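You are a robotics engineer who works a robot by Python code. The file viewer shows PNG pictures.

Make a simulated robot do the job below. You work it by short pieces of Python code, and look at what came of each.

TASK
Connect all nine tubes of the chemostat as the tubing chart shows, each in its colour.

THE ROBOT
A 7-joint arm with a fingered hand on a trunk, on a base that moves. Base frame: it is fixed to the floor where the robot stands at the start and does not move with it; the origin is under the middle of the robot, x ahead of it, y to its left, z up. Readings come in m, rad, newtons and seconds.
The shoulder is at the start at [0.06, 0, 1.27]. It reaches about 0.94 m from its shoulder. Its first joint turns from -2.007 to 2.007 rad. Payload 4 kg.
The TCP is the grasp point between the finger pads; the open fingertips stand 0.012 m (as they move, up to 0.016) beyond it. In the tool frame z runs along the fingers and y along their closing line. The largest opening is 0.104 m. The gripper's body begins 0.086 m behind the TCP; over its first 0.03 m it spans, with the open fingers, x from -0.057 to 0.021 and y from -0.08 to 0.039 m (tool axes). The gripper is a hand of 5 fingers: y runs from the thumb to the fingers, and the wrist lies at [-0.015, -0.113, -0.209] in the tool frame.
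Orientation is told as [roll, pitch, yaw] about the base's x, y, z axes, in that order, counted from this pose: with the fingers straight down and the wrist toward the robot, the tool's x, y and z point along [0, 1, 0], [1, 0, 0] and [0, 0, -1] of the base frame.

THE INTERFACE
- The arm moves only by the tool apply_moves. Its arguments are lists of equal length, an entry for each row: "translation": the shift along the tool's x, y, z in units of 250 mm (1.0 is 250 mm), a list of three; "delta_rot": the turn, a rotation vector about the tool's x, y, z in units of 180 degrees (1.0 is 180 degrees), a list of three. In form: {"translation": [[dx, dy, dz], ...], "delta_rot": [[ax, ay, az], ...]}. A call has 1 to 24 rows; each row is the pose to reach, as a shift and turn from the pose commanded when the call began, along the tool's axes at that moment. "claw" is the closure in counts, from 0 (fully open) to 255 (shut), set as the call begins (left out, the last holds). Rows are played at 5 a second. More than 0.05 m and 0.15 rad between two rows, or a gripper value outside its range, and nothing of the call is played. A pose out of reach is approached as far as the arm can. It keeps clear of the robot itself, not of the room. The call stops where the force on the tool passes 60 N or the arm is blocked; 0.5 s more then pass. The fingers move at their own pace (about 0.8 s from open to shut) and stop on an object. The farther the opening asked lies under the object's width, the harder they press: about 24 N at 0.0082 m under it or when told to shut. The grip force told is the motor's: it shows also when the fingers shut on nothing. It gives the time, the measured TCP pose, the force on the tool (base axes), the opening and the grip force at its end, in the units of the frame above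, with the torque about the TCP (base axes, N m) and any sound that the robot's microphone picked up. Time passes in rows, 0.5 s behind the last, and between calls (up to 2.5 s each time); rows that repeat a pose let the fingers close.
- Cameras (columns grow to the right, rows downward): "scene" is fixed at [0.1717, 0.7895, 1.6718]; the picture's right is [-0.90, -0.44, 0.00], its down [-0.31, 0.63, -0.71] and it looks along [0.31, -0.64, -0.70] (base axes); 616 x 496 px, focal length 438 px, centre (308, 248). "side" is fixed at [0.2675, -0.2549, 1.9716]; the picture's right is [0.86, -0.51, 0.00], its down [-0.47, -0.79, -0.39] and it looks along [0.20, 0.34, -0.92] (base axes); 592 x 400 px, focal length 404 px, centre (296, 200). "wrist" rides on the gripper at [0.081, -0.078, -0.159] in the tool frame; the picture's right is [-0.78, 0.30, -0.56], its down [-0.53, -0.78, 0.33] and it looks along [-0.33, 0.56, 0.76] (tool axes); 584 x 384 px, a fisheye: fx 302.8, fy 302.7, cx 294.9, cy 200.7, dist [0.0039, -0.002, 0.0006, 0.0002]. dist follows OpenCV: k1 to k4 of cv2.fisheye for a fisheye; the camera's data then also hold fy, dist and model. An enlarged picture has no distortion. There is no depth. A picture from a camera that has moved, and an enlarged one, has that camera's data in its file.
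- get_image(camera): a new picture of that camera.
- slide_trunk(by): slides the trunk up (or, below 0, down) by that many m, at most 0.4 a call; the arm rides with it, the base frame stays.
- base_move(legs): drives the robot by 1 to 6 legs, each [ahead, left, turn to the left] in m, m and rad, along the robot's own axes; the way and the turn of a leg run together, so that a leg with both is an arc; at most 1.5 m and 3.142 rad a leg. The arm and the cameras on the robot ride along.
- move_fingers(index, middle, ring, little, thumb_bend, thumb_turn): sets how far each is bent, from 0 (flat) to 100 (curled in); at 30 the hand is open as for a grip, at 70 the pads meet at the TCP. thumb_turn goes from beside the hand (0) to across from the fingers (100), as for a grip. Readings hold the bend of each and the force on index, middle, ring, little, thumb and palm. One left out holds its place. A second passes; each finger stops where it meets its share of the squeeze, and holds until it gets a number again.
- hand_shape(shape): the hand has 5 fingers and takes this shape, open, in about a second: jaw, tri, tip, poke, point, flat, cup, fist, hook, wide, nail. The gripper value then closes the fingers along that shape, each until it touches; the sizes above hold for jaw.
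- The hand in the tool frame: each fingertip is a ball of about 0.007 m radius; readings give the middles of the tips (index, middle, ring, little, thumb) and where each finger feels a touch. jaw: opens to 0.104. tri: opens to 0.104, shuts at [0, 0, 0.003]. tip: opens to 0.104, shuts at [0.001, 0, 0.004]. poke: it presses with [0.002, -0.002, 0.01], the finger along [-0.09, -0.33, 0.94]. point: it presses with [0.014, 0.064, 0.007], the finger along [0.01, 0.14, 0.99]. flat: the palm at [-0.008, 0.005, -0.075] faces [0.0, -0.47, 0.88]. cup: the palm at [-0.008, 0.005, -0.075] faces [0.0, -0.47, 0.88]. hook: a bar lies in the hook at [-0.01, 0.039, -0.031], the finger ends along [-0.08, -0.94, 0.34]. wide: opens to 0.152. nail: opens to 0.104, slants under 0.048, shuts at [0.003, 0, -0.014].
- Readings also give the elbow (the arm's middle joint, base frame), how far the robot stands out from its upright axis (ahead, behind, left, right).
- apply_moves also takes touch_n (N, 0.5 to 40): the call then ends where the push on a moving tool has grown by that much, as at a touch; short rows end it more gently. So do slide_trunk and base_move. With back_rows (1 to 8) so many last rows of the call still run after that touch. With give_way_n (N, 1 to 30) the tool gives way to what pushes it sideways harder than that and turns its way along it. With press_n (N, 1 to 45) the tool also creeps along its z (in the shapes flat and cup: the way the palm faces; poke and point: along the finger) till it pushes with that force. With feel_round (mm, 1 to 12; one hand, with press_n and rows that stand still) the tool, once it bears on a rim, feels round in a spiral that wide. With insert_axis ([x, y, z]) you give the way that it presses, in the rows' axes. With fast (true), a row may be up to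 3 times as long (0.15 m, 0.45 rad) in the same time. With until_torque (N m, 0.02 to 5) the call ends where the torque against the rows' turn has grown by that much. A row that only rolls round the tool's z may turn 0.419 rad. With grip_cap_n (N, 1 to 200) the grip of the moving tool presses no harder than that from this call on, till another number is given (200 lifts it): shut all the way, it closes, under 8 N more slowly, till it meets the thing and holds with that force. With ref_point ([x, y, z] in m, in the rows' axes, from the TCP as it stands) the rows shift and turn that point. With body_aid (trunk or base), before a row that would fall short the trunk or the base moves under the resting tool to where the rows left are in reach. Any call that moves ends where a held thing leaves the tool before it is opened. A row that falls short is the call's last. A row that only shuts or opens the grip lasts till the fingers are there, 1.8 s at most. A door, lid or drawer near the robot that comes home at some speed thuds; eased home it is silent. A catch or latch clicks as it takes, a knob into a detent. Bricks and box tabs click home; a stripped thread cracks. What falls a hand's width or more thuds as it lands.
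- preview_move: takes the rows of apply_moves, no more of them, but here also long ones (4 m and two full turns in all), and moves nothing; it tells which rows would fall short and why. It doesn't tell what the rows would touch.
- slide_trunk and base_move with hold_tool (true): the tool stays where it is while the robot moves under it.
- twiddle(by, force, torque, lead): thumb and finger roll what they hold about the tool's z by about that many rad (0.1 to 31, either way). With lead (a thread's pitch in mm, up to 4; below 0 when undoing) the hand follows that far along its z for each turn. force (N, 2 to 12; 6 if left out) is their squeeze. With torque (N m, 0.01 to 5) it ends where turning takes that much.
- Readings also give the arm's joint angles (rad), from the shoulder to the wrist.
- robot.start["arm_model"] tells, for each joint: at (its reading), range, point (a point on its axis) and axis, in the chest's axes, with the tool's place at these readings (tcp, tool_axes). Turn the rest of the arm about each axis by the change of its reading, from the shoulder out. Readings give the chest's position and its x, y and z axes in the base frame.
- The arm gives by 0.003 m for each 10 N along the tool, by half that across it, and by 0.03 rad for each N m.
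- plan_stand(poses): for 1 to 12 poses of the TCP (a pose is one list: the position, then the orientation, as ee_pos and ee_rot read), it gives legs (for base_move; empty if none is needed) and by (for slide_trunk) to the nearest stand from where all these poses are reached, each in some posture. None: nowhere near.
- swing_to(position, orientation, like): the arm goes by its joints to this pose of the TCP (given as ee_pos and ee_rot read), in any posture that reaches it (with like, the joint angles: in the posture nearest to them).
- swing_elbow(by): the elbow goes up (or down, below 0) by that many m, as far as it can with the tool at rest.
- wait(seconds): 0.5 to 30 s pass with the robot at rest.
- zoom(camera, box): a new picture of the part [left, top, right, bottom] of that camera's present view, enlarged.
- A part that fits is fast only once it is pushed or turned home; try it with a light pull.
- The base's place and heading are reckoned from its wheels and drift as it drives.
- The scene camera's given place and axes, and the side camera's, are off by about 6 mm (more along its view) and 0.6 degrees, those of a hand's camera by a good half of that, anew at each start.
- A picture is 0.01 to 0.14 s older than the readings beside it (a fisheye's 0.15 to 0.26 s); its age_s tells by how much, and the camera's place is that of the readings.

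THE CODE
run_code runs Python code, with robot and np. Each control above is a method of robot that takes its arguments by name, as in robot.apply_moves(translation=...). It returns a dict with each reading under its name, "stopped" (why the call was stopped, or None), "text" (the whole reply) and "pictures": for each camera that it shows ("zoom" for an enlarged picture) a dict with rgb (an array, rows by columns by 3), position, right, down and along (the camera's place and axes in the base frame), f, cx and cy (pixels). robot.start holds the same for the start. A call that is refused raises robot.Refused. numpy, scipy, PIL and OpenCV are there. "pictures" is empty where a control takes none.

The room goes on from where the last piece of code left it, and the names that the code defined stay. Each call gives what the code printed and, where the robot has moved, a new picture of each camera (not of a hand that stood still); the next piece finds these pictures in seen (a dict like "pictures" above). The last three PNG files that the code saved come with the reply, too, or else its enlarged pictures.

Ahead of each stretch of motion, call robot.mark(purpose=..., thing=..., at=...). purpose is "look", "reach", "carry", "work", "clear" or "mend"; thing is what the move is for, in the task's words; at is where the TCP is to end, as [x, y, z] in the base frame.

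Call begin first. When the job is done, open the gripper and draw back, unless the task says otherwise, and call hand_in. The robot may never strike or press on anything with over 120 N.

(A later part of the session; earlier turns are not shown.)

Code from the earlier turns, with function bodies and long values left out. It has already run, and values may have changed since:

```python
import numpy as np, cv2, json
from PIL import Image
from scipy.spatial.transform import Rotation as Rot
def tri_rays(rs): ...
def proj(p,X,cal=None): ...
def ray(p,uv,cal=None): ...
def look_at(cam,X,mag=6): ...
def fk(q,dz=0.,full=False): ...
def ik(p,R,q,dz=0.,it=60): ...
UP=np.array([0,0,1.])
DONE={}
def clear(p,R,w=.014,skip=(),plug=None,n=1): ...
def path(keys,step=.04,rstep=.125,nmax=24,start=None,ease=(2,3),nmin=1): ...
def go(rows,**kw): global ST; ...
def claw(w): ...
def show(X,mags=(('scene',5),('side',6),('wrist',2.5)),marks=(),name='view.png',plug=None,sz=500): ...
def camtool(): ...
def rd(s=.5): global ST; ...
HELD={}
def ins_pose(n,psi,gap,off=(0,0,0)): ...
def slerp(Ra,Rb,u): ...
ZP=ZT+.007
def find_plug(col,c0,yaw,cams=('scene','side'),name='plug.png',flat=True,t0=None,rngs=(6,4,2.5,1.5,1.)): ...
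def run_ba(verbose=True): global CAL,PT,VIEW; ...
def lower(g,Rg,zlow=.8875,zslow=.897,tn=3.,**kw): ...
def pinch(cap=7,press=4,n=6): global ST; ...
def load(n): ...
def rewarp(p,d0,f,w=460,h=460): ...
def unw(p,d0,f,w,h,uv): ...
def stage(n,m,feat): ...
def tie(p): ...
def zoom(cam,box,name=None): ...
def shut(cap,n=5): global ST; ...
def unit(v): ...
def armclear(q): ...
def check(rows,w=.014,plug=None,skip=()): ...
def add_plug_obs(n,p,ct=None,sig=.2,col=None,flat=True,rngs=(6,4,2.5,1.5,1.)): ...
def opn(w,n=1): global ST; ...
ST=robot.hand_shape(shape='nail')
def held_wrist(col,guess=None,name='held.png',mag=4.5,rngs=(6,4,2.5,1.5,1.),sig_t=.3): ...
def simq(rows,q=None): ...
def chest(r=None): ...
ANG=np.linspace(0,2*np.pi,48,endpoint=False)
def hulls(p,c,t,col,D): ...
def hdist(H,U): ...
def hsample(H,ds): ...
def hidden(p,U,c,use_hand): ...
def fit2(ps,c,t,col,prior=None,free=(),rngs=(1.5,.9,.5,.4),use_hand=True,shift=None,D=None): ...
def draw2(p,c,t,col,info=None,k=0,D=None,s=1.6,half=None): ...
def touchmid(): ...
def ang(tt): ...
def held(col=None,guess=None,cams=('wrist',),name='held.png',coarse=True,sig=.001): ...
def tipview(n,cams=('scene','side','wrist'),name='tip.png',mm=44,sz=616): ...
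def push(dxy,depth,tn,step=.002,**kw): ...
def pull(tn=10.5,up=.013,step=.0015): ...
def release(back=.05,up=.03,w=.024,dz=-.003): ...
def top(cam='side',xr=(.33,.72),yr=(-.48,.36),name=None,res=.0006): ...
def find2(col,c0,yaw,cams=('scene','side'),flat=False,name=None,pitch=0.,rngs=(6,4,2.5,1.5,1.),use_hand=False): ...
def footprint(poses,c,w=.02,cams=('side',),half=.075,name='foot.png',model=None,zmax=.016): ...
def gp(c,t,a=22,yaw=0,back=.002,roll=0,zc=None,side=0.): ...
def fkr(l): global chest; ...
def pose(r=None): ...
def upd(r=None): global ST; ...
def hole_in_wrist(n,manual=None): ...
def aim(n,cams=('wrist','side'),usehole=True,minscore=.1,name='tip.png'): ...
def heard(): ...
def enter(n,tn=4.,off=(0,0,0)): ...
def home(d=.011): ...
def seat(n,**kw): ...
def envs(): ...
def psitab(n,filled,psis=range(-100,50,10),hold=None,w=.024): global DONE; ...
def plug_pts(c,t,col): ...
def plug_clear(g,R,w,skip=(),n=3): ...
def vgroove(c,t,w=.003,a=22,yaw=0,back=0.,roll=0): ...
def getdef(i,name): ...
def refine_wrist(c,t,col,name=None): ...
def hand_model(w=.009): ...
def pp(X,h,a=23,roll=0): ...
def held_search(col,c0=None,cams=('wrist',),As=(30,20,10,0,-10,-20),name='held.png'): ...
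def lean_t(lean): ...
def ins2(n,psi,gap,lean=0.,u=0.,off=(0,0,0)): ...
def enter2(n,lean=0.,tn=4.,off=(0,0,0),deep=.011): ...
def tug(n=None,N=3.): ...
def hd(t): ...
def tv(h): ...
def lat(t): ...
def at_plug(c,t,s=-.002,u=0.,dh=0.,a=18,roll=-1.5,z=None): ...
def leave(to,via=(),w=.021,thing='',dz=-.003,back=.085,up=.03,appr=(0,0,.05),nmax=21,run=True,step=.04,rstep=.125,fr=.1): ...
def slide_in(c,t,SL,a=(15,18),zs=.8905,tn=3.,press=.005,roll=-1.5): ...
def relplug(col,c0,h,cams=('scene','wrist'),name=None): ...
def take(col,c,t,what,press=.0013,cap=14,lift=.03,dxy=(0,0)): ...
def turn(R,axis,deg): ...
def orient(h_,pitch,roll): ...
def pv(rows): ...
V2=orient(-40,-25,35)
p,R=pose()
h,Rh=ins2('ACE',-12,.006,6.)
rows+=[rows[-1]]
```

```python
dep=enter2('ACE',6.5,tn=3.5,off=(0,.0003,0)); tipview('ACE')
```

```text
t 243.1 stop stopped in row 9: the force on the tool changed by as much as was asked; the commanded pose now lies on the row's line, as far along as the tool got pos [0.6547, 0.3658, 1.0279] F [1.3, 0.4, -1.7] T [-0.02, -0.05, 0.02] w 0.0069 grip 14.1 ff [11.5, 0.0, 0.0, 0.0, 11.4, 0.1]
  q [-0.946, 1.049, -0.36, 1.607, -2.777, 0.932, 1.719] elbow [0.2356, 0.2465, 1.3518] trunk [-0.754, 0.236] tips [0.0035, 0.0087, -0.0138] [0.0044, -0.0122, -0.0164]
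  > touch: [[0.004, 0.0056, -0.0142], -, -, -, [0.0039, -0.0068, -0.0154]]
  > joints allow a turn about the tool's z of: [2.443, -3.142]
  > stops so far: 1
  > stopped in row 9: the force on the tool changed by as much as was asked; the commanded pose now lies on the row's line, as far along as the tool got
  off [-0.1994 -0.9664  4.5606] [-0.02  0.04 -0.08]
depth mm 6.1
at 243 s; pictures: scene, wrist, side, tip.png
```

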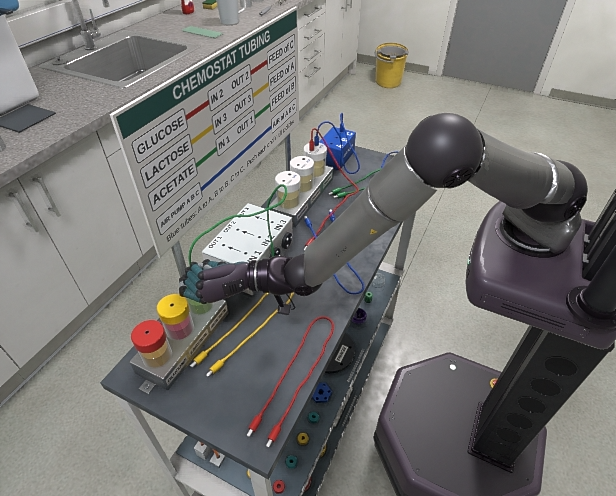

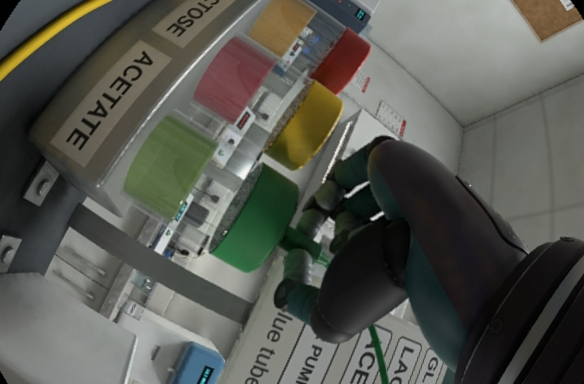

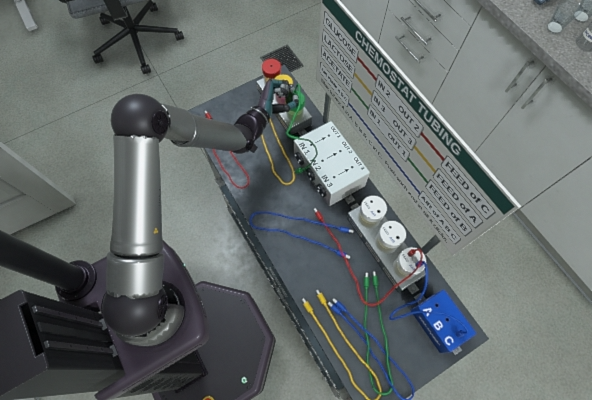

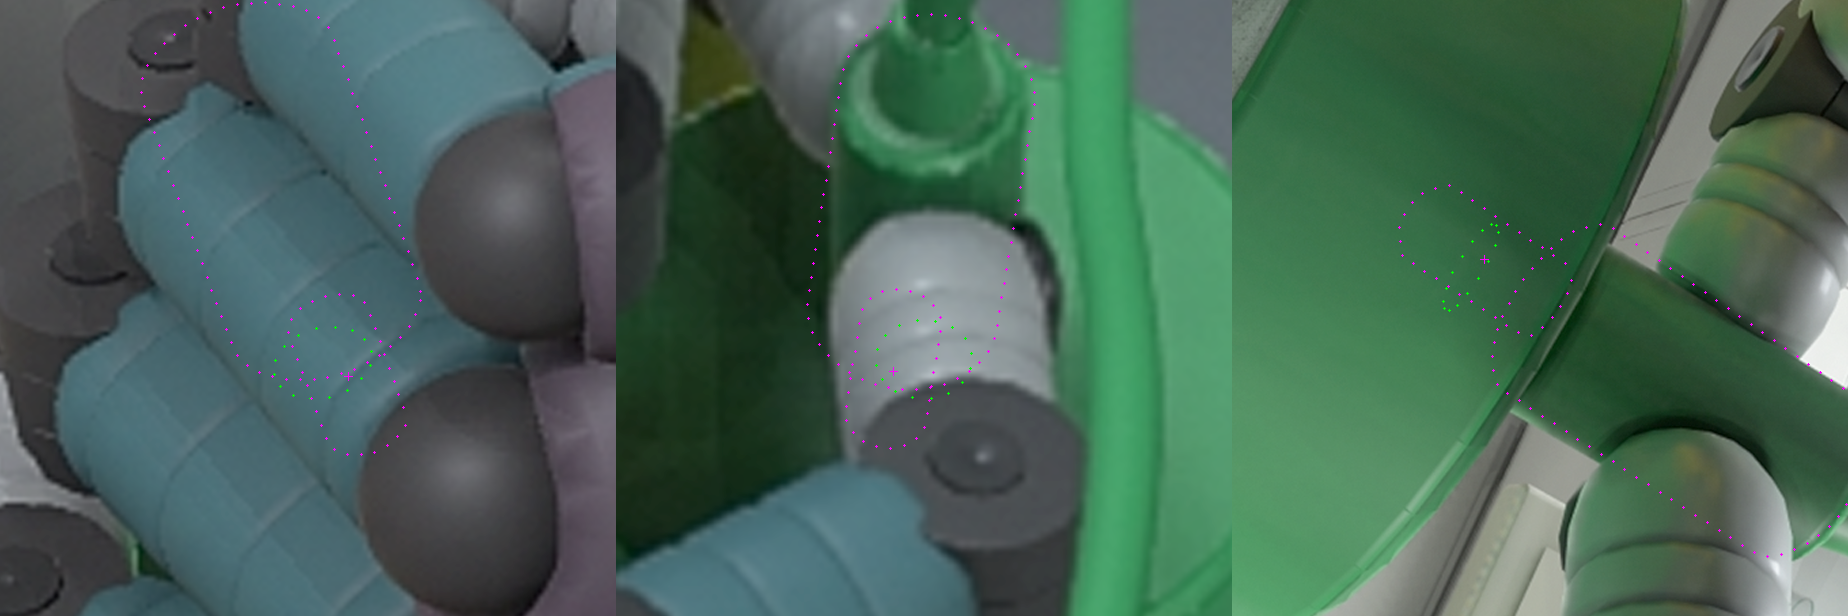

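```python
def finish(n,col,d=.0138,dxy=(0,0)):
    F0=ST['contact_force'][2]; push(dxy,d,float(np.clip(13.-F0,8,15)),step=.0018); ok=any('snap' in h for h in heard())
    if ok:
        F=tug(n); print('pull N',F)
        if F<-1.2: DONE[n]=col
    tipview(n); print('snapped',ok,DONE); return ok
finish('ACE','G',.0142,dxy=(-.0005,0))
```

```text
t 245.2 stop None pos [0.6551, 0.3683, 1.0196] F [0.2, 0.1, 10.0] T [0.08, 0.1, -0.01] w 0.007 grip 19.8 ff [15.8, 0.0, 0.0, 0.0, 16.0, 0.0]
  q [-0.939, 1.075, -0.353, 1.592, -2.773, 0.951, 1.723] elbow [0.2385, 0.2483, 1.3404] trunk [-0.754, 0.236] tips [0.0037, 0.0109, -0.0142] [0.0016, -0.0129, -0.0163]
  > touch: [[0.0043, 0.0057, -0.0136], -, -, -, [0.0019, -0.0073, -0.0156]]
  > joints allow a turn about the tool's z of: [2.443, -2.967]
  > heard: snap
  > stops so far: 1
  off [0.9483 0.9786 6.4362] [ 0.34 -0.33 -0.02]
  sank 8.0
t 246.3 stop None pos [0.6547, 0.3682, 1.0209] F [2.1, -0.4, -2.6] T [0.04, -0.08, -0.01] w 0.0069 grip 19.8 ff [16.8, 0.1, 0.0, 0.0, 16.0, 0.0]
  q [-0.942, 1.061, -0.353, 1.602, -2.773, 0.942, 1.716] elbow [0.2403, 0.2463, 1.3434] trunk [-0.754, 0.236] tips [0.0039, 0.0099, -0.0138] [0.0045, -0.0116, -0.0169]
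  > touch: [[0.0036, 0.0066, -0.0144], -, -, -, [0.0044, -0.0071, -0.0146]]
  > joints allow a turn about the tool's z of: [2.443, -3.142]
  > stops so far: 1
  off [-0.1381 -0.0409 -6.4609] [-0.3   0.3  -0.11]
pull N -2.6
snapped True {'PC': 'B', 'AC': 'B', 'FC': 'R', 'ACE': 'G'}
at 247 s; pictures: scene, wrist, side, tip.png
```

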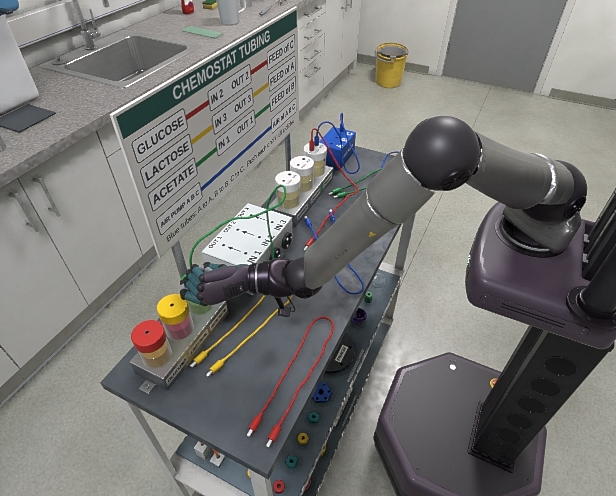

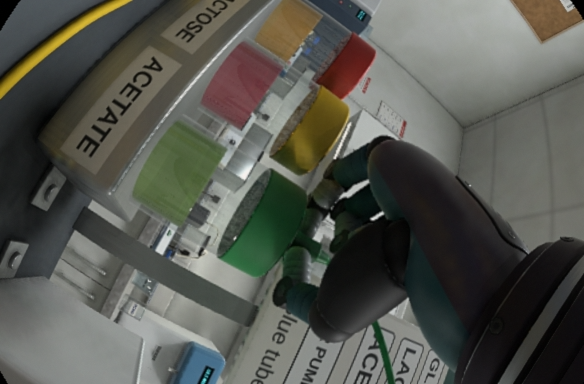

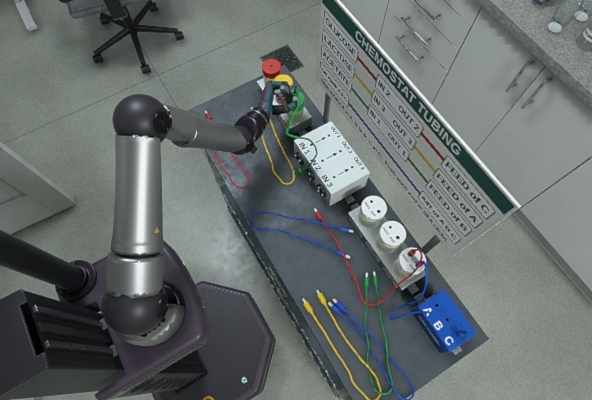

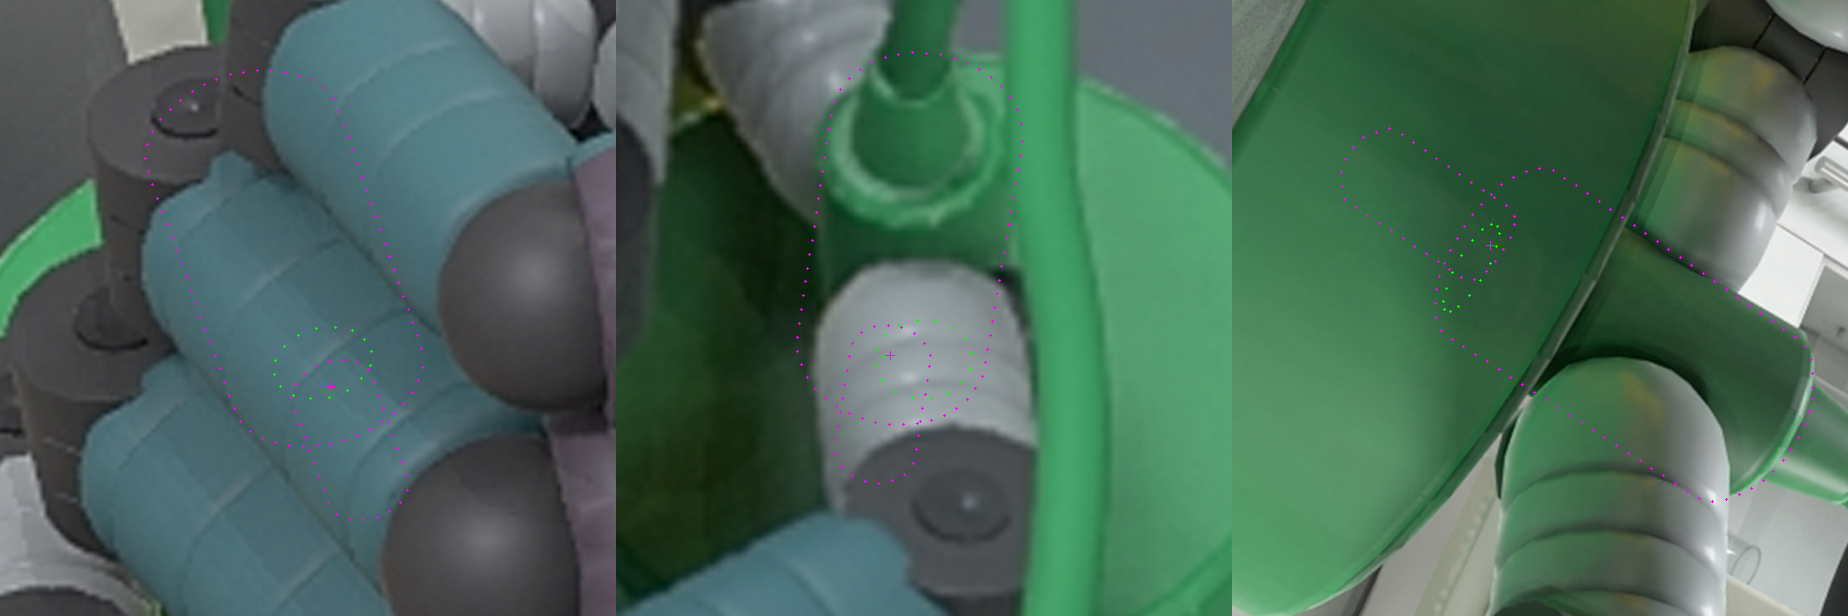

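```python
PLG={}
for k,col,c0,yw in [('B1','B',(.575,-.017),133),('B2','B',(.531,-.078),148),('RMa','R',(.538,.055),0)]:
    PLG[k]=find2(col,c0,yw,cams=('scene','side'),flat=False,name=k+'.png' if k=='B1' else None)+(col,)
ps=show(np.array([.57,.24,1.03]),mags=(('scene',3),('side',3.2)),sz=640)
c,t,_=PLG['B1']
for dh in(0,-10,-15,-20,-25):
    for s in(-.002,-.004):
        g,Rg=at_plug(c,t,s,0,dh,a=20); print(dh,s,clear(g,Rg,.021,skip=('table',),n=2),plug_clear(g,Rg,.021,n=2))
```

```text
plug [ 0.5763 -0.015   0.8877] yaw 135.5 pitch -0.0 inl 98 103
plug [ 0.5294 -0.069   0.8875] yaw 146.2 pitch 0.4 inl 79 86
plug [0.5368 0.0579 0.8872] yaw 1.5 pitch -0.2 inl 76 92
0 -0.002 [(-0.0114, 'pump', 'wrist'), (-0.0086, 'rackC', 'tIP')] [(2.8, 'B1', 'ttip'), (13.5, 'RMa', 'lDIP')]
0 -0.004 [(-0.0114, 'pump', 'wrist'), (-0.007, 'rackC', 'tIP')] [(2.8, 'B1', 'ttip'), (12.5, 'RMa', 'lDIP')]
-10 -0.002 [(-0.0082, 'pump', 'wrist'), (-0.0022, 'rackC', 'tIP')] [(2.6, 'B1', 'ttip'), (15.1, 'B2', 'iPIP')]
-10 -0.004 [(-0.0075, 'pump', 'wrist'), (-0.0002, 'rackC', 'tIP')] [(2.6, 'B1', 'ttip'), (14.8, 'B2', 'iPIP')]
-15 -0.002 [(-0.0043, 'pump', 'wrist'), (0.0012, 'rackC', 'tIP')] [(2.3, 'B1', 'ttip'), (15.9, 'B2', 'iPIP')]
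-15 -0.004 [(-0.0035, 'pump', 'wrist'), (0.0032, 'rackC', 'tIP')] [(2.3, 'B1', 'ttip'), (15.7, 'B2', 'iPIP')]
-20 -0.002 [(0.0004, 'pump', 'wrist'), (0.0046, 'rackC', 'tIP')] [(1.8, 'B1', 'ttip'), (17.1, 'B2', 'iPIP')]
-20 -0.004 [(0.0014, 'pump', 'wrist'), (0.0066, 'rackC', 'tIP')] [(1.8, 'B1', 'ttip'), (16.8, 'B2', 'iPIP')]
-25 -0.002 [(0.0058, 'pump', 'wrist'), (0.0079, 'rackC', 'ttip')] [(1.3, 'B1', 'ttip'), (18.5, 'B2', 'iPIP')]
-25 -0.004 [(0.0068, 'pump', 'wrist'), (0.0095, 'rackC', 'ttip')] [(1.3, 'B1', 'ttip'), (18.3, 'B2', 'iPIP')]
at 247 s; pictures: B1.png, view.png
```

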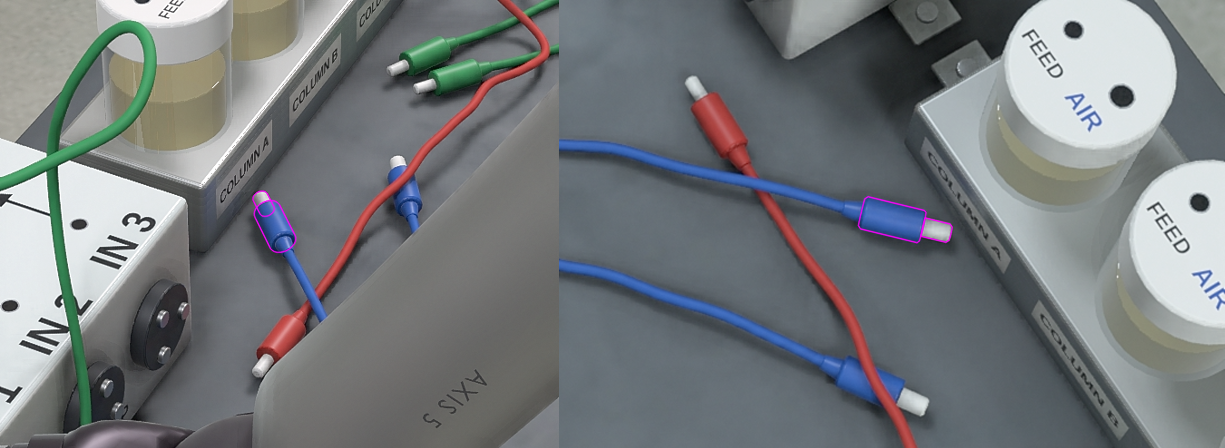

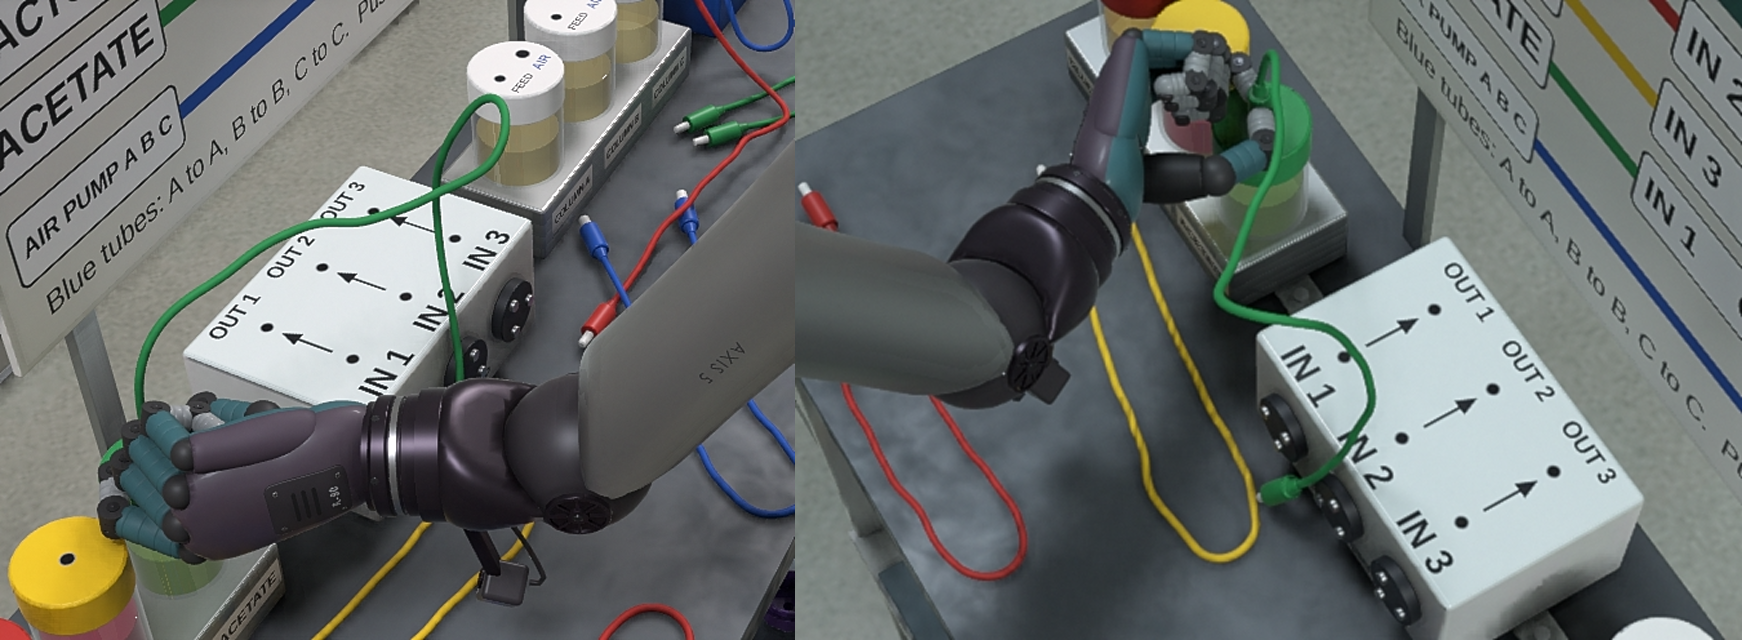

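```python
def tri_curve(pa,A,pb,B,n=12):
    "3D points of a tube from polylines in two pictures (same direction)"
    def dense(P,m):
        P=np.array(P,float); s=np.r_[0,np.cumsum(np.linalg.norm(np.diff(P,axis=0),axis=1))]; u=np.linspace(0,s[-1],m); return np.c_[np.interp(u,s,P[:,0]),np.interp(u,s,P[:,1])]
    ra=[ray(pa,u) for u in dense(A,80)]; rb=[ray(pb,u) for u in dense(B,80)]
    oa,ob=ra[0][0],rb[0][0]; Da=np.array([r[1] for r in ra]); Db=np.array([r[1] for r in rb]); N=np.cross(Da[:,None],Db[None]); E=np.abs(N@(oa-ob))/np.linalg.norm(N,axis=2)
    C=np.full((81,81),np.inf); C[0,0]=0
    for i in range(80):
        for j in range(80): C[i+1,j+1]=E[i,j]+min(C[i,j],C[i,j+1]+2e-4,C[i+1,j]+2e-4)
    i=j=80; M=[]
    while i>0 and j>0:
        M.append((i-1,j-1)); k=np.argmin([C[i-1,j-1],C[i-1,j],C[i,j-1]]); i,j=(i-1,j-1) if k==0 else ((i-1,j) if k==1 else (i,j-1))
    M=M[::-1]; return np.array([tri_rays([ra[i],rb[j]])[0] for i,j in [M[k] for k in np.linspace(0,len(M)-1,n).astype(int)]])
sa=ps[0]['rgb'].shape[0]/640; sb=ps[1]['rgb'].shape[0]/640
ARCH=tri_curve(ps[0],np.array([(140,420),(145,345),(190,295),(290,232),(380,215),(480,172),(503,135),(492,98),(460,122),(438,190),(442,270),(458,375),(462,420)])*sa,ps[1],(np.array([(1266,90),(1272,55),(1278,110),(1272,190),(1235,260),(1222,298),(1250,318),(1330,328),(1365,375),(1368,420),(1335,470),(1290,490)])-[795,0])*sb,16)
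print(ARCH.round(3))
c,t,_=PLG['B1']
for a in(12,15):
  for dh in(-15,-20):
    g,Rg=at_plug(c,t,-.003,0,dh,a=a); print(a,dh,clear(g,Rg,.021,skip=('table',),n=3),'wrist',(g+Rg@np.array([-.015,-.113,-.209])).round(3))
p,R=pose(); g,Rg=at_plug(c,t,-.003,0,-17,a=14); print(Rot.from_matrix(Rg@R.T).as_rotvec(degrees=True))
for q0 in([-.5,.9,-.4,2.1,0,-.6,2.6],[-.5,.9,-.4,2.1,0,-.6,-2.6],[-.5,.9,-.4,2.1,2.,.6,0],[-.5,.9,-.4,2.1,-2.,.6,0],[0,.9,0,1.8,0,-1.5,-1.5]):
    q,e=ik(g,Rg,q0,dz=-.1,it=200); print(q.round(2),round(e,4))
```

```text
[[0.645 0.366 1.034]
 [0.643 0.358 1.07 ]
 [0.632 0.338 1.094]
 [0.617 0.311 1.106]
 [0.6   0.283 1.113]
 [0.583 0.26  1.111]
 [0.561 0.243 1.115]
 [0.536 0.221 1.125]
 [0.526 0.198 1.137]
 [0.537 0.179 1.14 ]
 [0.561 0.174 1.123]
 [0.576 0.169 1.085]
 [0.585 0.166 1.04 ]
 [0.583 0.171 0.994]
 [0.572 0.181 0.95 ]
 [0.56  0.198 0.914]]
12 -15 [(-0.0027, 'pump', 'wrist'), (0.0011, 'rackC', 'tIP'), (0.0201, 'rollers', 'wrist')] wrist [0.584 0.117 1.073]
12 -20 [(-0.0006, 'pump', 'wrist'), (0.0045, 'rackC', 'tIP'), (0.0205, 'rollers', 'wrist')] wrist [0.573 0.117 1.073]
15 -15 [(-0.0039, 'pump', 'wrist'), (0.0015, 'rackC', 'tIP'), (0.0168, 'rollers', 'wrist')] wrist [0.576 0.122 1.069]
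15 -20 [(-0.0007, 'pump', 'wrist'), (0.0049, 'rackC', 'tIP'), (0.0179, 'rollers', 'wrist')] wrist [0.564 0.121 1.069]
[-122.3749   47.4082  108.3705]
[-0.65  1.2  -0.68  1.39 -0.    1.    2.4 ] 0.0
[ 0.32  1.31  0.91  1.4  -1.46  1.64 -2.97] 0.0643
[-0.88  1.51 -1.2   1.39  0.67  1.13  1.98] 0.0
[-0.9   1.54 -1.24  1.39 -2.41 -1.15 -1.19] 0.0001
[ 0.39  1.43  1.09  1.39  1.52 -1.78 -0.04] 0.0001
at 247 s; pictures: none, as the robot has not moved
```

```python
def overlay(X0,cams=(('scene',4),('side',5)),w=None,sel=None,name='model.png',sz=640):
    p,R=pose(); ims=[]; nm,X,r=hand_model(ST['width'] if w is None else w); X=p+X@R.T
    for k,m in cams:
        q=look_at(k,X0,m); s=sz/q['rgb'].shape[0]; im=cv2.resize(q['rgb'],None,fx=s,fy=s,interpolation=cv2.INTER_CUBIC)[:sz-2]; im=(255*(im/255.)**.65).astype(np.uint8)
        for n,x,rr in zip(nm,X,r):
            if sel and n not in sel: continue
            e=unit(x-q['position']); b1=unit(np.cross(e,UP)); b2=np.cross(e,b1); U=proj(q,x+rr*(np.cos(ANG)[:,None]*b1+np.sin(ANG)[:,None]*b2))*s
            cv2.polylines(im,[U.astype(np.int32)],True,(255,0,255) if n=='wrist' else (0,255,0),1,cv2.LINE_AA)
        ims.append(im)
    Image.fromarray(np.hstack(ims)).save(name)
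p,R=pose(); overlay(p+R@np.array([0,-.06,-.13]),sel=('wrist','cam','palm','tbase','lMCP'))
```

```text
at 247 s; pictures: model.png
```

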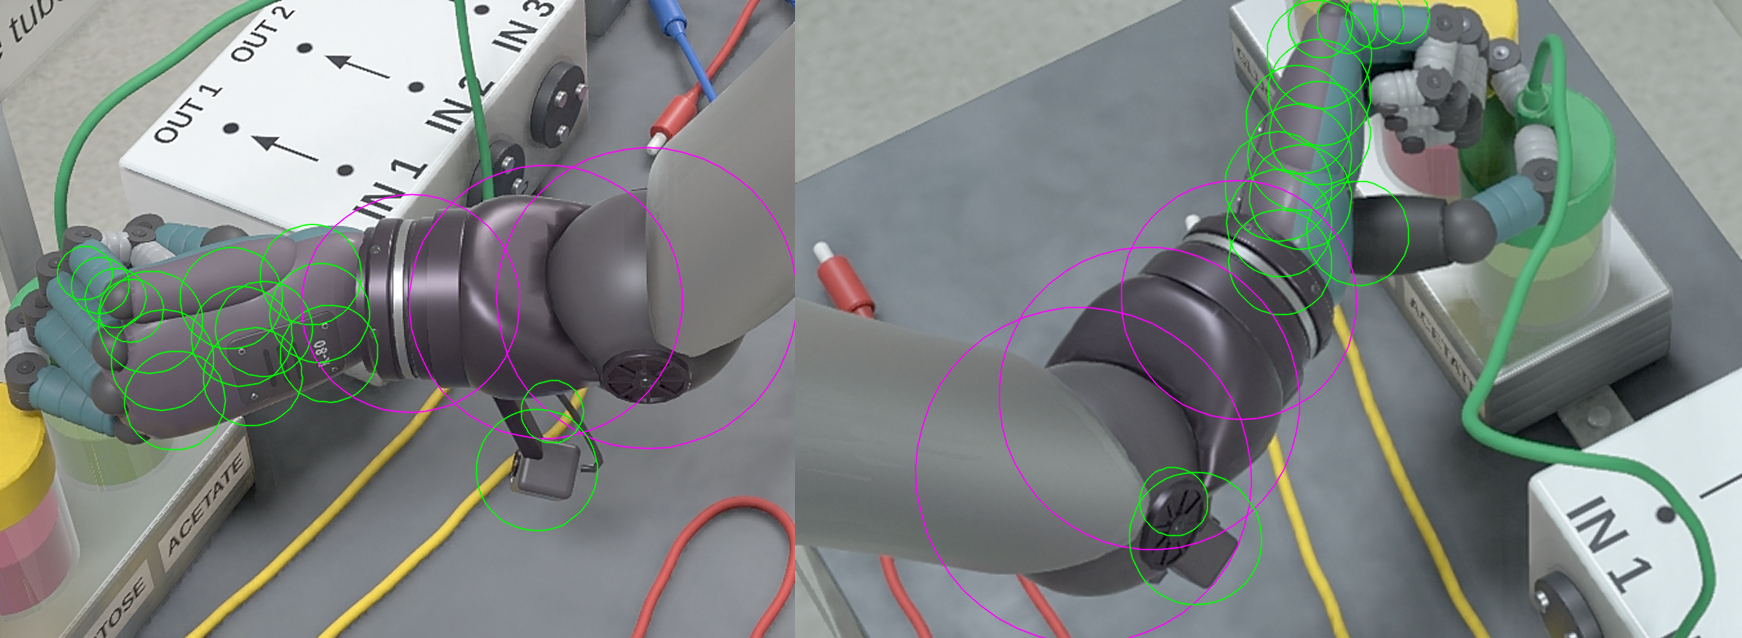

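```python
_hm=hand_model
def hand_model(w=.009):
    nm,X,r=_hm(w); k=[i for i,n in enumerate(nm) if n not in('wrist','cam')]; nm=[nm[i] for i in k]; X=list(X[k]); r=list(r[k])
    e2=np.array([0,.84,-.54]); 
    for th in np.arange(0,6.28,.4): nm.append('ring'); X.append(np.array([-.015,-.061,-.129])+.025*(np.cos(th)*np.array([1,0,0])+np.sin(th)*e2)); r.append(.005)
    for n,x,rr in[('wrist',(-.015,-.072,-.147),.031),('wrist',(-.015,-.09,-.177),.038),('wrist',(-.015,-.113,-.209),.044),('cam',(.086,-.085,-.167),.021),('cam',(.05,-.09,-.175),.012),('cam',(.075,-.095,-.19),.008)]: nm.append(n); X.append(np.array(x)); r.append(rr)
    return nm,np.array(X),np.array(r)
def dzc(): return ST['chest position'][2]-chest()[0][2]
def jR(q0,q1,u): return fk(np.array(q0)+(np.array(q1)-np.array(q0))*u,dzc(),True)[1]
def near(rows,P,w=.021):
    "least distance of hand and forearm to the points P along the rows"
    qs,_=simq(rows); nm,X,r=hand_model(w); out=[]
    for i,((p,R),q) in enumerate(zip(rows,qs)):
        pts=fk(q,dzc(),True)[2]; F=np.array([pts[5]+(pts[3]-pts[5])*u for u in np.linspace(0,.6,10)])
        D=np.linalg.norm(np.r_[p+X@R.T,F][:,None]-P[None],axis=2)-np.r_[r,[.047]*10][:,None]; k=np.unravel_index(D.argmin(),D.shape)[0]
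        out.append((i,int(D.min()*1000),(nm+['forearm']*10)[k]))
    return out
def dens(P,m=80):
    s=np.r_[0,np.cumsum(np.linalg.norm(np.diff(P,axis=0),axis=1))]; u=np.linspace(0,s[-1],m); return np.array([np.interp(u,s,P[:,j]) for j in range(3)]).T
c,t,_=PLG['B1']; g,Rg=at_plug(c,t,-.003,0,-18,a=15,roll=0); print(clear(g,Rg,.021,skip=('table',),n=3))
q0=np.array(ST['joint angles']); q1,_=ik(g,Rg,[-.5,1.1,-.4,1.4,0,1.,2.4],dz=-.1,it=100); print(q1.round(2))
p,R=pose(); d=unit(np.r_[R[:2,2],0]); p1=p-[0,0,.001]; hov=g+[0,0,.022]
keys=[(p1-d*.03+[0,0,.005],R),(p1-d*.10+[0,0,.03],R),(np.array([.42,.31,1.08]),jR(q0,q1,.25)),(np.array([.41,.05,1.05]),jR(q0,q1,.6)),(np.array([.50,-.04,.99]),jR(q0,q1,.9)),(hov+[0,0,.04],Rg),(hov,Rg)]
rows=path(keys,step=.045,rstep=.14,start=(p1,R),ease=(4,3),nmax=40); print(len(rows)); check(rows[:24],.021) if len(rows)<=24 else print(pv(rows),min(clear(*r,.021) for r in rows[2:]))
print(near(rows,dens(ARCH[2:]))); print(simq(rows)[0][::3].round(2))
```

```text
[(0.0035, 'rackC', 'tIP'), (0.0069, 'pump', 'ring'), (0.0246, 'colA', 'ttip')]
[-0.61  1.14 -0.59  1.43 -0.12  0.95  2.48]
31
would fall short: row 14, 15, 16 (row 14: the arm would meet the robot's body; short by 0.028 m and 2.95 rad; another posture of the arm reaches the l (0.0035, 'rackC', 'tIP')
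[(0, 50, 'lDIP'), (1, 61, 'lDIP'), (2, 73, 'ttip'), (3, 90, 'ttip'), (4, 115, 'ttip'), (5, 130, 'itip'), (6, 139, 'ttip'), (7, 144, 'itip'), (8, 140, 'itip'), (9, 129, 'iDIP'), (10, 116, 'iDIP'), (11, 103, 'iDIP'), (12, 94, 'iDIP'), (13, 83, 'iPIP'), (14, 80, 'iPIP'), (15, 90, 'iPIP'), (16, 104, 'iPIP'), (17, 112, 'palm'), (18, 112, 'cam'), (19, 81, 'cam'), (20, 50, 'cam'), (21, 25, 'cam'), (22, 14, 'cam'), (23, 22, 'cam'), (24, 46, 'cam'), (25, 32, 'forearm'), (26, 21, 'forearm'), (27, 12, 'forearm'), (28, 8, 'forearm'), (29, 6, 'forearm'), (30, 5, 'forearm')]
[[-1.08  1.11 -0.52  1.61 -2.72  0.9   1.84]
 [-1.32  1.04 -0.61  1.79 -2.55  0.91  1.84]
 [-1.5   0.92 -0.52  1.9  -1.97  1.04  1.7 ]
 [-1.52  0.84 -0.42  1.93 -1.59  1.23  1.75]
 [-1.46  0.78 -0.38  2.   -1.36  1.34  1.97]
 [-1.35  0.71 -0.41  2.08 -1.2   1.3   2.21]
 [-1.2   0.68 -0.48  2.1  -1.08  1.19  2.39]
 [-1.03  0.7  -0.56  2.03 -0.91  1.05  2.46]
 [-0.84  0.77 -0.59  1.87 -0.65  0.97  2.47]
 [-0.63  0.93 -0.56  1.59 -0.33  0.99  2.47]
 [-0.59  1.09 -0.56  1.44 -0.17  0.97  2.49]]
at 247 s; pictures: scene, wrist, side
```

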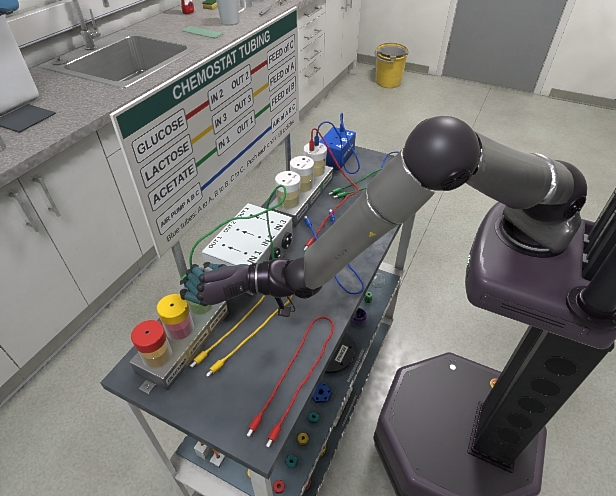

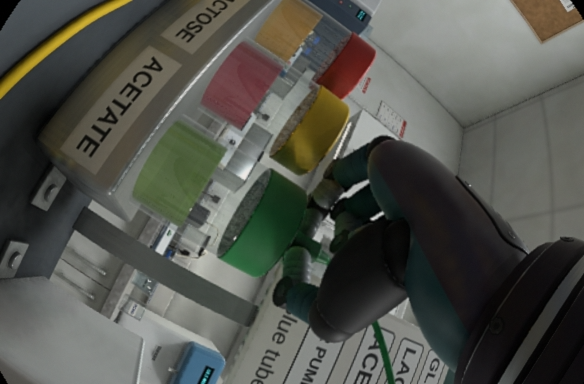

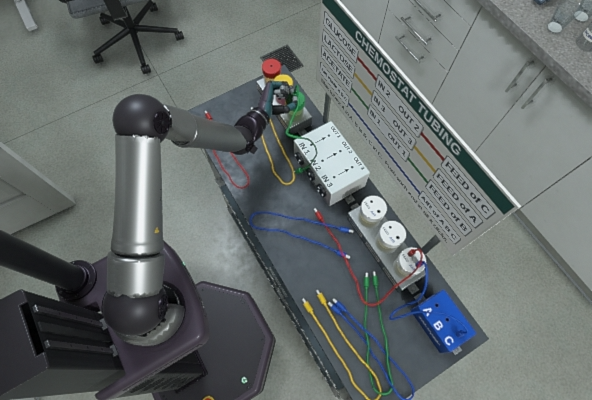

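```python
M=(np.array([.415,.13,1.06]),jR(q0,q1,.5))
rowsA=[(p1,R),(p1,R)]+path([(p1-d*.03+[0,0,.005],R),(p1-d*.10+[0,0,.03],R),(np.array([.43,.31,1.08]),jR(q0,q1,.25)),M],step=.042,rstep=.13,start=(p1,R),ease=(5,1),nmax=22)
okA=check(rowsA[3:],.021); print([clear(*r,.021) for r in rowsA[2:6]])
if okA:
    robot.mark(purpose='clear',thing='green tube end in the acetate bottle',at=M[0].tolist()); go(rowsA,claw=claw(.021))
    rowsB=path([(np.array([.43,0.,1.035]),jR(q0,q1,.72)),(np.array([.51,-.04,.985]),jR(q0,q1,.92)),(hov+[0,0,.04],Rg),(hov,Rg)],step=.035,rstep=.125,ease=(1,3),nmax=23); rowsB+=[rowsB[-1]]
    print(min(near(rowsB,dens(ARCH[2:])),key=lambda x:x[1]))
    if check(rowsB,.021):
        robot.mark(purpose='reach',thing='blue tube for line B, first end',at=hov.tolist()); go(rowsB)
        c2,t2=refine_wrist(c,t,'B',name='ref.png')
```

```text
rows 17 steps [0.034 0.129] least 0 (0.0094, 'LAC', 'iPIP') end (0.159, 'table', 'tIP') forearm (0.114, 'table') qend [-1.31  0.67 -0.39  2.09 -1.2   1.29  2.2 ] ik 0.0001
   ['every row is in reach']
[(0.0051, 'plugACE', 'ttip'), (0.0094, 'LAC', 'iPIP'), (0.0188, 'LAC', 'iDIP'), (0.0389, 'LAC', 'iDIP')]
t 251.3 stop None pos [0.4134, 0.1302, 1.0602] F [-0.6, 0.0, 0.6] T [0.01, -0.01, 0.0] w 0.0213 grip 0.0 ff [0.0, 0.0, 0.0, 0.0, 0.1, 0.1]
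  q [-1.107, 0.632, -0.15, 2.091, -1.278, 1.415, 2.243] elbow [0.1516, 0.1831, 1.4575] trunk [-0.754, 0.236] tips [0.0023, 0.0181, -0.0137] [0.0031, -0.0178, -0.0162]
  > joints allow a turn about the tool's z of: [2.618, -4.887]
  > stops so far: 1
  off [-1.7537 -0.0697 -0.5874] [ 0.01 -0.03 -0.09]
(16, 5, 'forearm')
rows 18 steps [0.034 0.123] least 16 (0.0035, 'rackC', 'tIP') end (0.0035, 'rackC', 'tIP') forearm (0.064, 'pump') qend [-0.52  1.06 -0.45  1.44 -0.3   0.99  2.57] ik 0.0001
   ['every row is in reach']
t 255.3 stop None pos [0.5783, -0.0141, 0.8973] F [-1.1, -0.1, -0.2] T [-0.04, 0.0, 0.02] w 0.0213 grip 0.0 ff [0.1, 0.0, 0.0, 0.0, 0.0, 0.0]
  q [-0.391, 1.014, -0.246, 1.44, -0.497, 1.038, 2.698] elbow [0.3344, 0.1106, 1.3556] trunk [-0.754, 0.236] tips [0.0023, 0.0181, -0.0137] [0.0031, -0.0178, -0.0162]
  > joints allow a turn about the tool's z of: [1.571, -1.047]
  > stops so far: 1
  off [2.5483 0.6459 0.9363] [0.02 0.02 0.01]
wrist says [0.5 0.5 0.1] heading 135.9 inl 54 64
at 255 s; pictures: scene, wrist, side, ref.png
```

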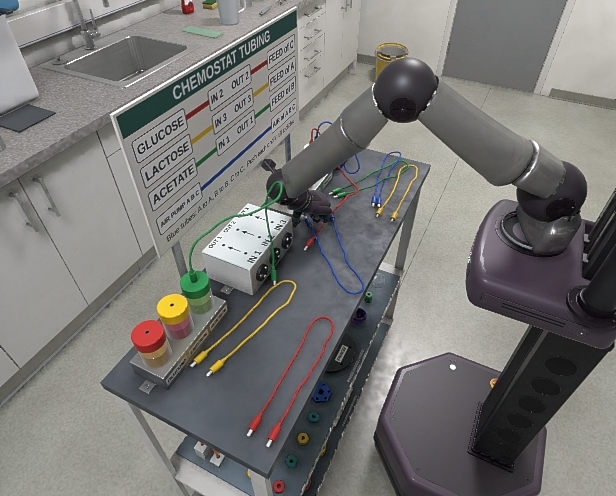

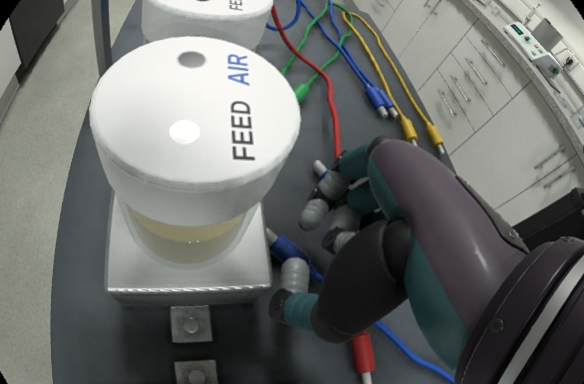

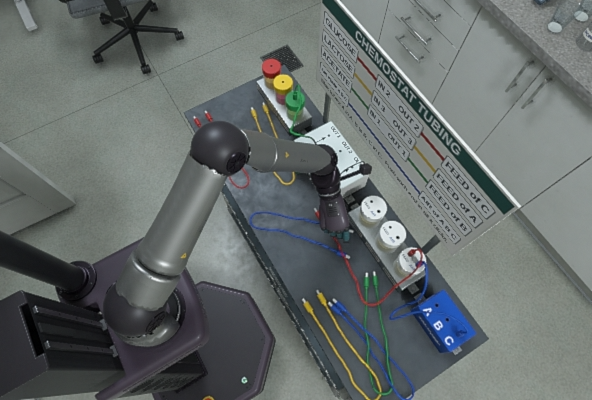

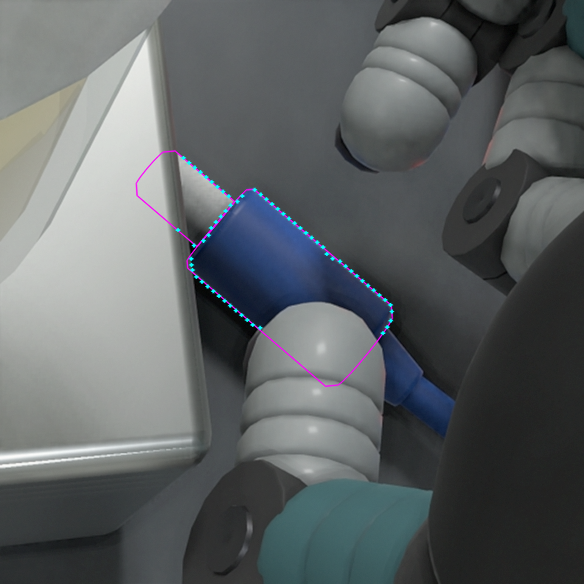

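```python
cm=(c+c2)/2; cm[2]=ZP; g,Rg=at_plug(cm,t,-.003,.0008,-17,a=15,roll=0); print(clear(g,Rg,.021,skip=('table',),n=2))
robot.mark(purpose='reach',thing='blue tube for line B, first end',at=g.tolist())
lower(g,Rg,zlow=g[2]-.004,zslow=g[2]+.004,tn=3.5)
c,t=relplug('B',cm[:2],hd(t),cams=('side','wrist')); show(c,mags=(('side',6),('wrist',4)))
```

```text
[(0.0029, 'rackC', 'tIP'), (0.0069, 'pump', 'ring')]
t 257.2 stop None pos [0.5762, -0.0164, 0.8726] F [-0.6, -0.1, 3.9] T [0.0, 0.05, 0.0] w 0.0218 grip 0.1 ff [1.3, 0.0, 0.0, 0.1, 2.0, 0.1]
  q [-0.389, 1.072, -0.251, 1.421, -0.487, 1.012, 2.723] elbow [0.3452, 0.1183, 1.3412] trunk [-0.754, 0.236] tips [0.0023, 0.0181, -0.0137] [0.0031, -0.0178, -0.0162]
  > touch: [[-0.0026, 0.0179, -0.008], -, -, -, [-0.0013, -0.0193, -0.0072]]
  > joints allow a turn about the tool's z of: [1.571, -1.047]
  > stops so far: 1
  off [ 0.9717 -1.5856  2.0995] [-0.08  0.1   0.18]
plug [ 0.5763 -0.015   0.8875] yaw 135.0 pitch 0.1 inl 77 87
wrist says [0.4 0.5 0.1] heading 135.1 inl 53 58
pinch vs plug: along -1.6 lat 1.1 up -0.3  dh -16.8
at 257 s; pictures: scene, wrist, side, view.png
```

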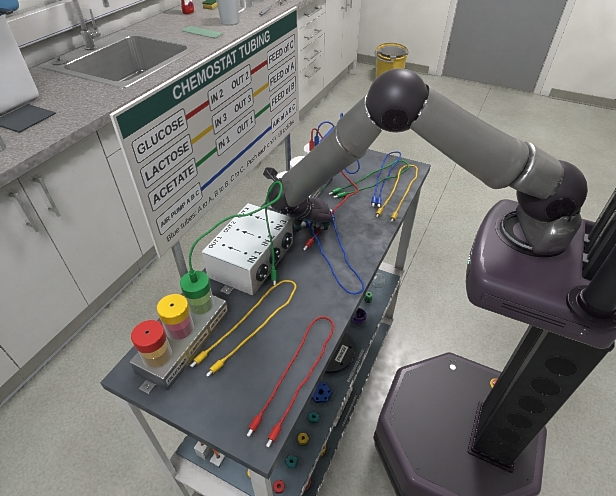

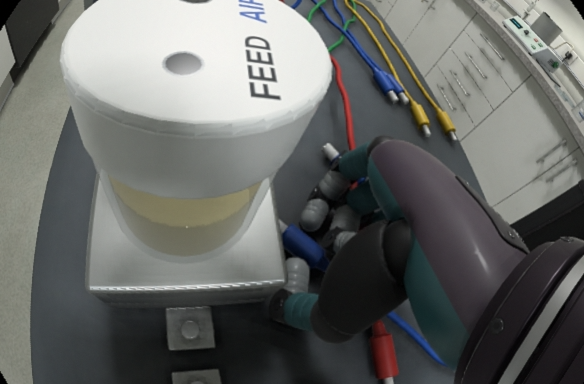

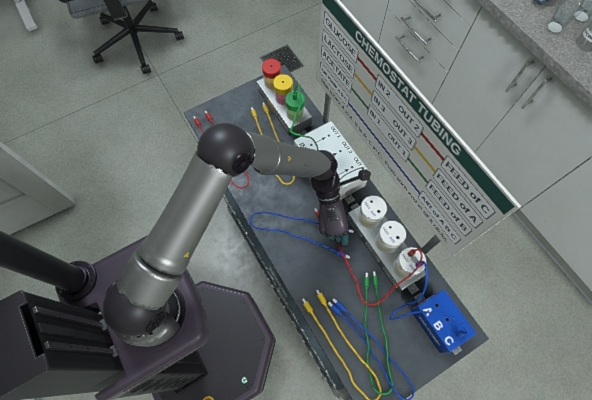

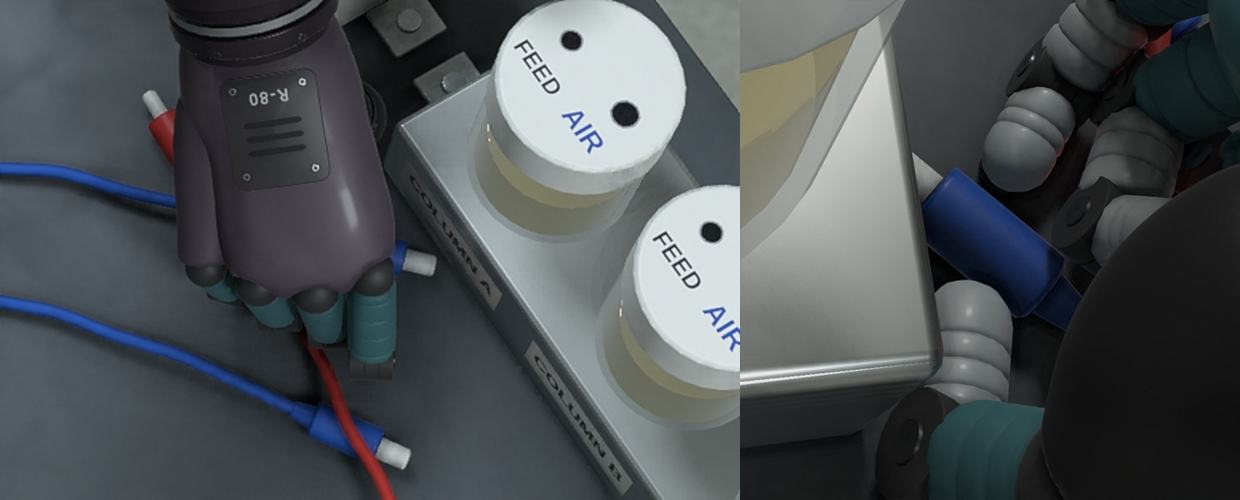

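```python
take('B',c,tv(122),'blue tube for line B, first end, to AIR of column B',press=-.0005,cap=20,lift=.035,dxy=(-.012,-.004))
```

```text
t 258.9 stop None pos [0.5758, -0.0167, 0.8725] F [0.5, -0.3, 2.3] T [0.0, 0.05, -0.04] w 0.0078 grip 18.6 ff [12.3, 0.1, 0.1, 0.0, 14.3, 0.0]
  q [-0.389, 1.072, -0.251, 1.422, -0.487, 1.011, 2.723] elbow [0.3452, 0.1183, 1.3412] trunk [-0.754, 0.236] tips [0.0037, 0.0097, -0.0136] [0.0024, -0.0131, -0.0158]
  > mean force: [0.43, 0.09, 3.02]
  > touch: [[0.0039, 0.0061, -0.0139], -, -, -, [0.0005, -0.0082, -0.0144]]
  > joints allow a turn about the tool's z of: [1.571, -1.047]
  > stops so far: 1
  off [-0.0619 -0.5928 -0.9322] [ 0.06  0.01 -0.01]
t 260.8 stop None pos [0.5639, -0.0192, 0.906] F [-0.2, -0.7, -0.1] T [0.0, 0.02, -0.02] w 0.0072 grip 9.1 ff [8.3, 0.0, 0.1, 0.0, 8.2, 0.0]
  q [-0.405, 0.976, -0.267, 1.499, -0.487, 1.025, 2.704] elbow [0.3253, 0.114, 1.3708] trunk [-0.754, 0.236] tips [0.0035, 0.0105, -0.014] [0.0033, -0.0133, -0.0153]
  > touch: [[0.0046, 0.0049, -0.0137], -, -, -, [0.0022, -0.0075, -0.0147]]
  > joints allow a turn about the tool's z of: [1.571, -1.047]
  > stops so far: 1
  off [-0.1827  0.8391 -1.5301] [-0.03 -0.   -0.04]
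held [  3.3  -1.3 -13.3] a,side (np.float64(15.7), np.float64(5.4)) pinch at -0.7 miss [ 0.2  0.2 -0.7] inl 59 69 shift [[-0.0, 0.0]] | world tip [ 0.5847 -0.0313  0.9192] tilt [ 47.7 -31.7]
at 261 s; pictures: scene, wrist, side, held.png
```

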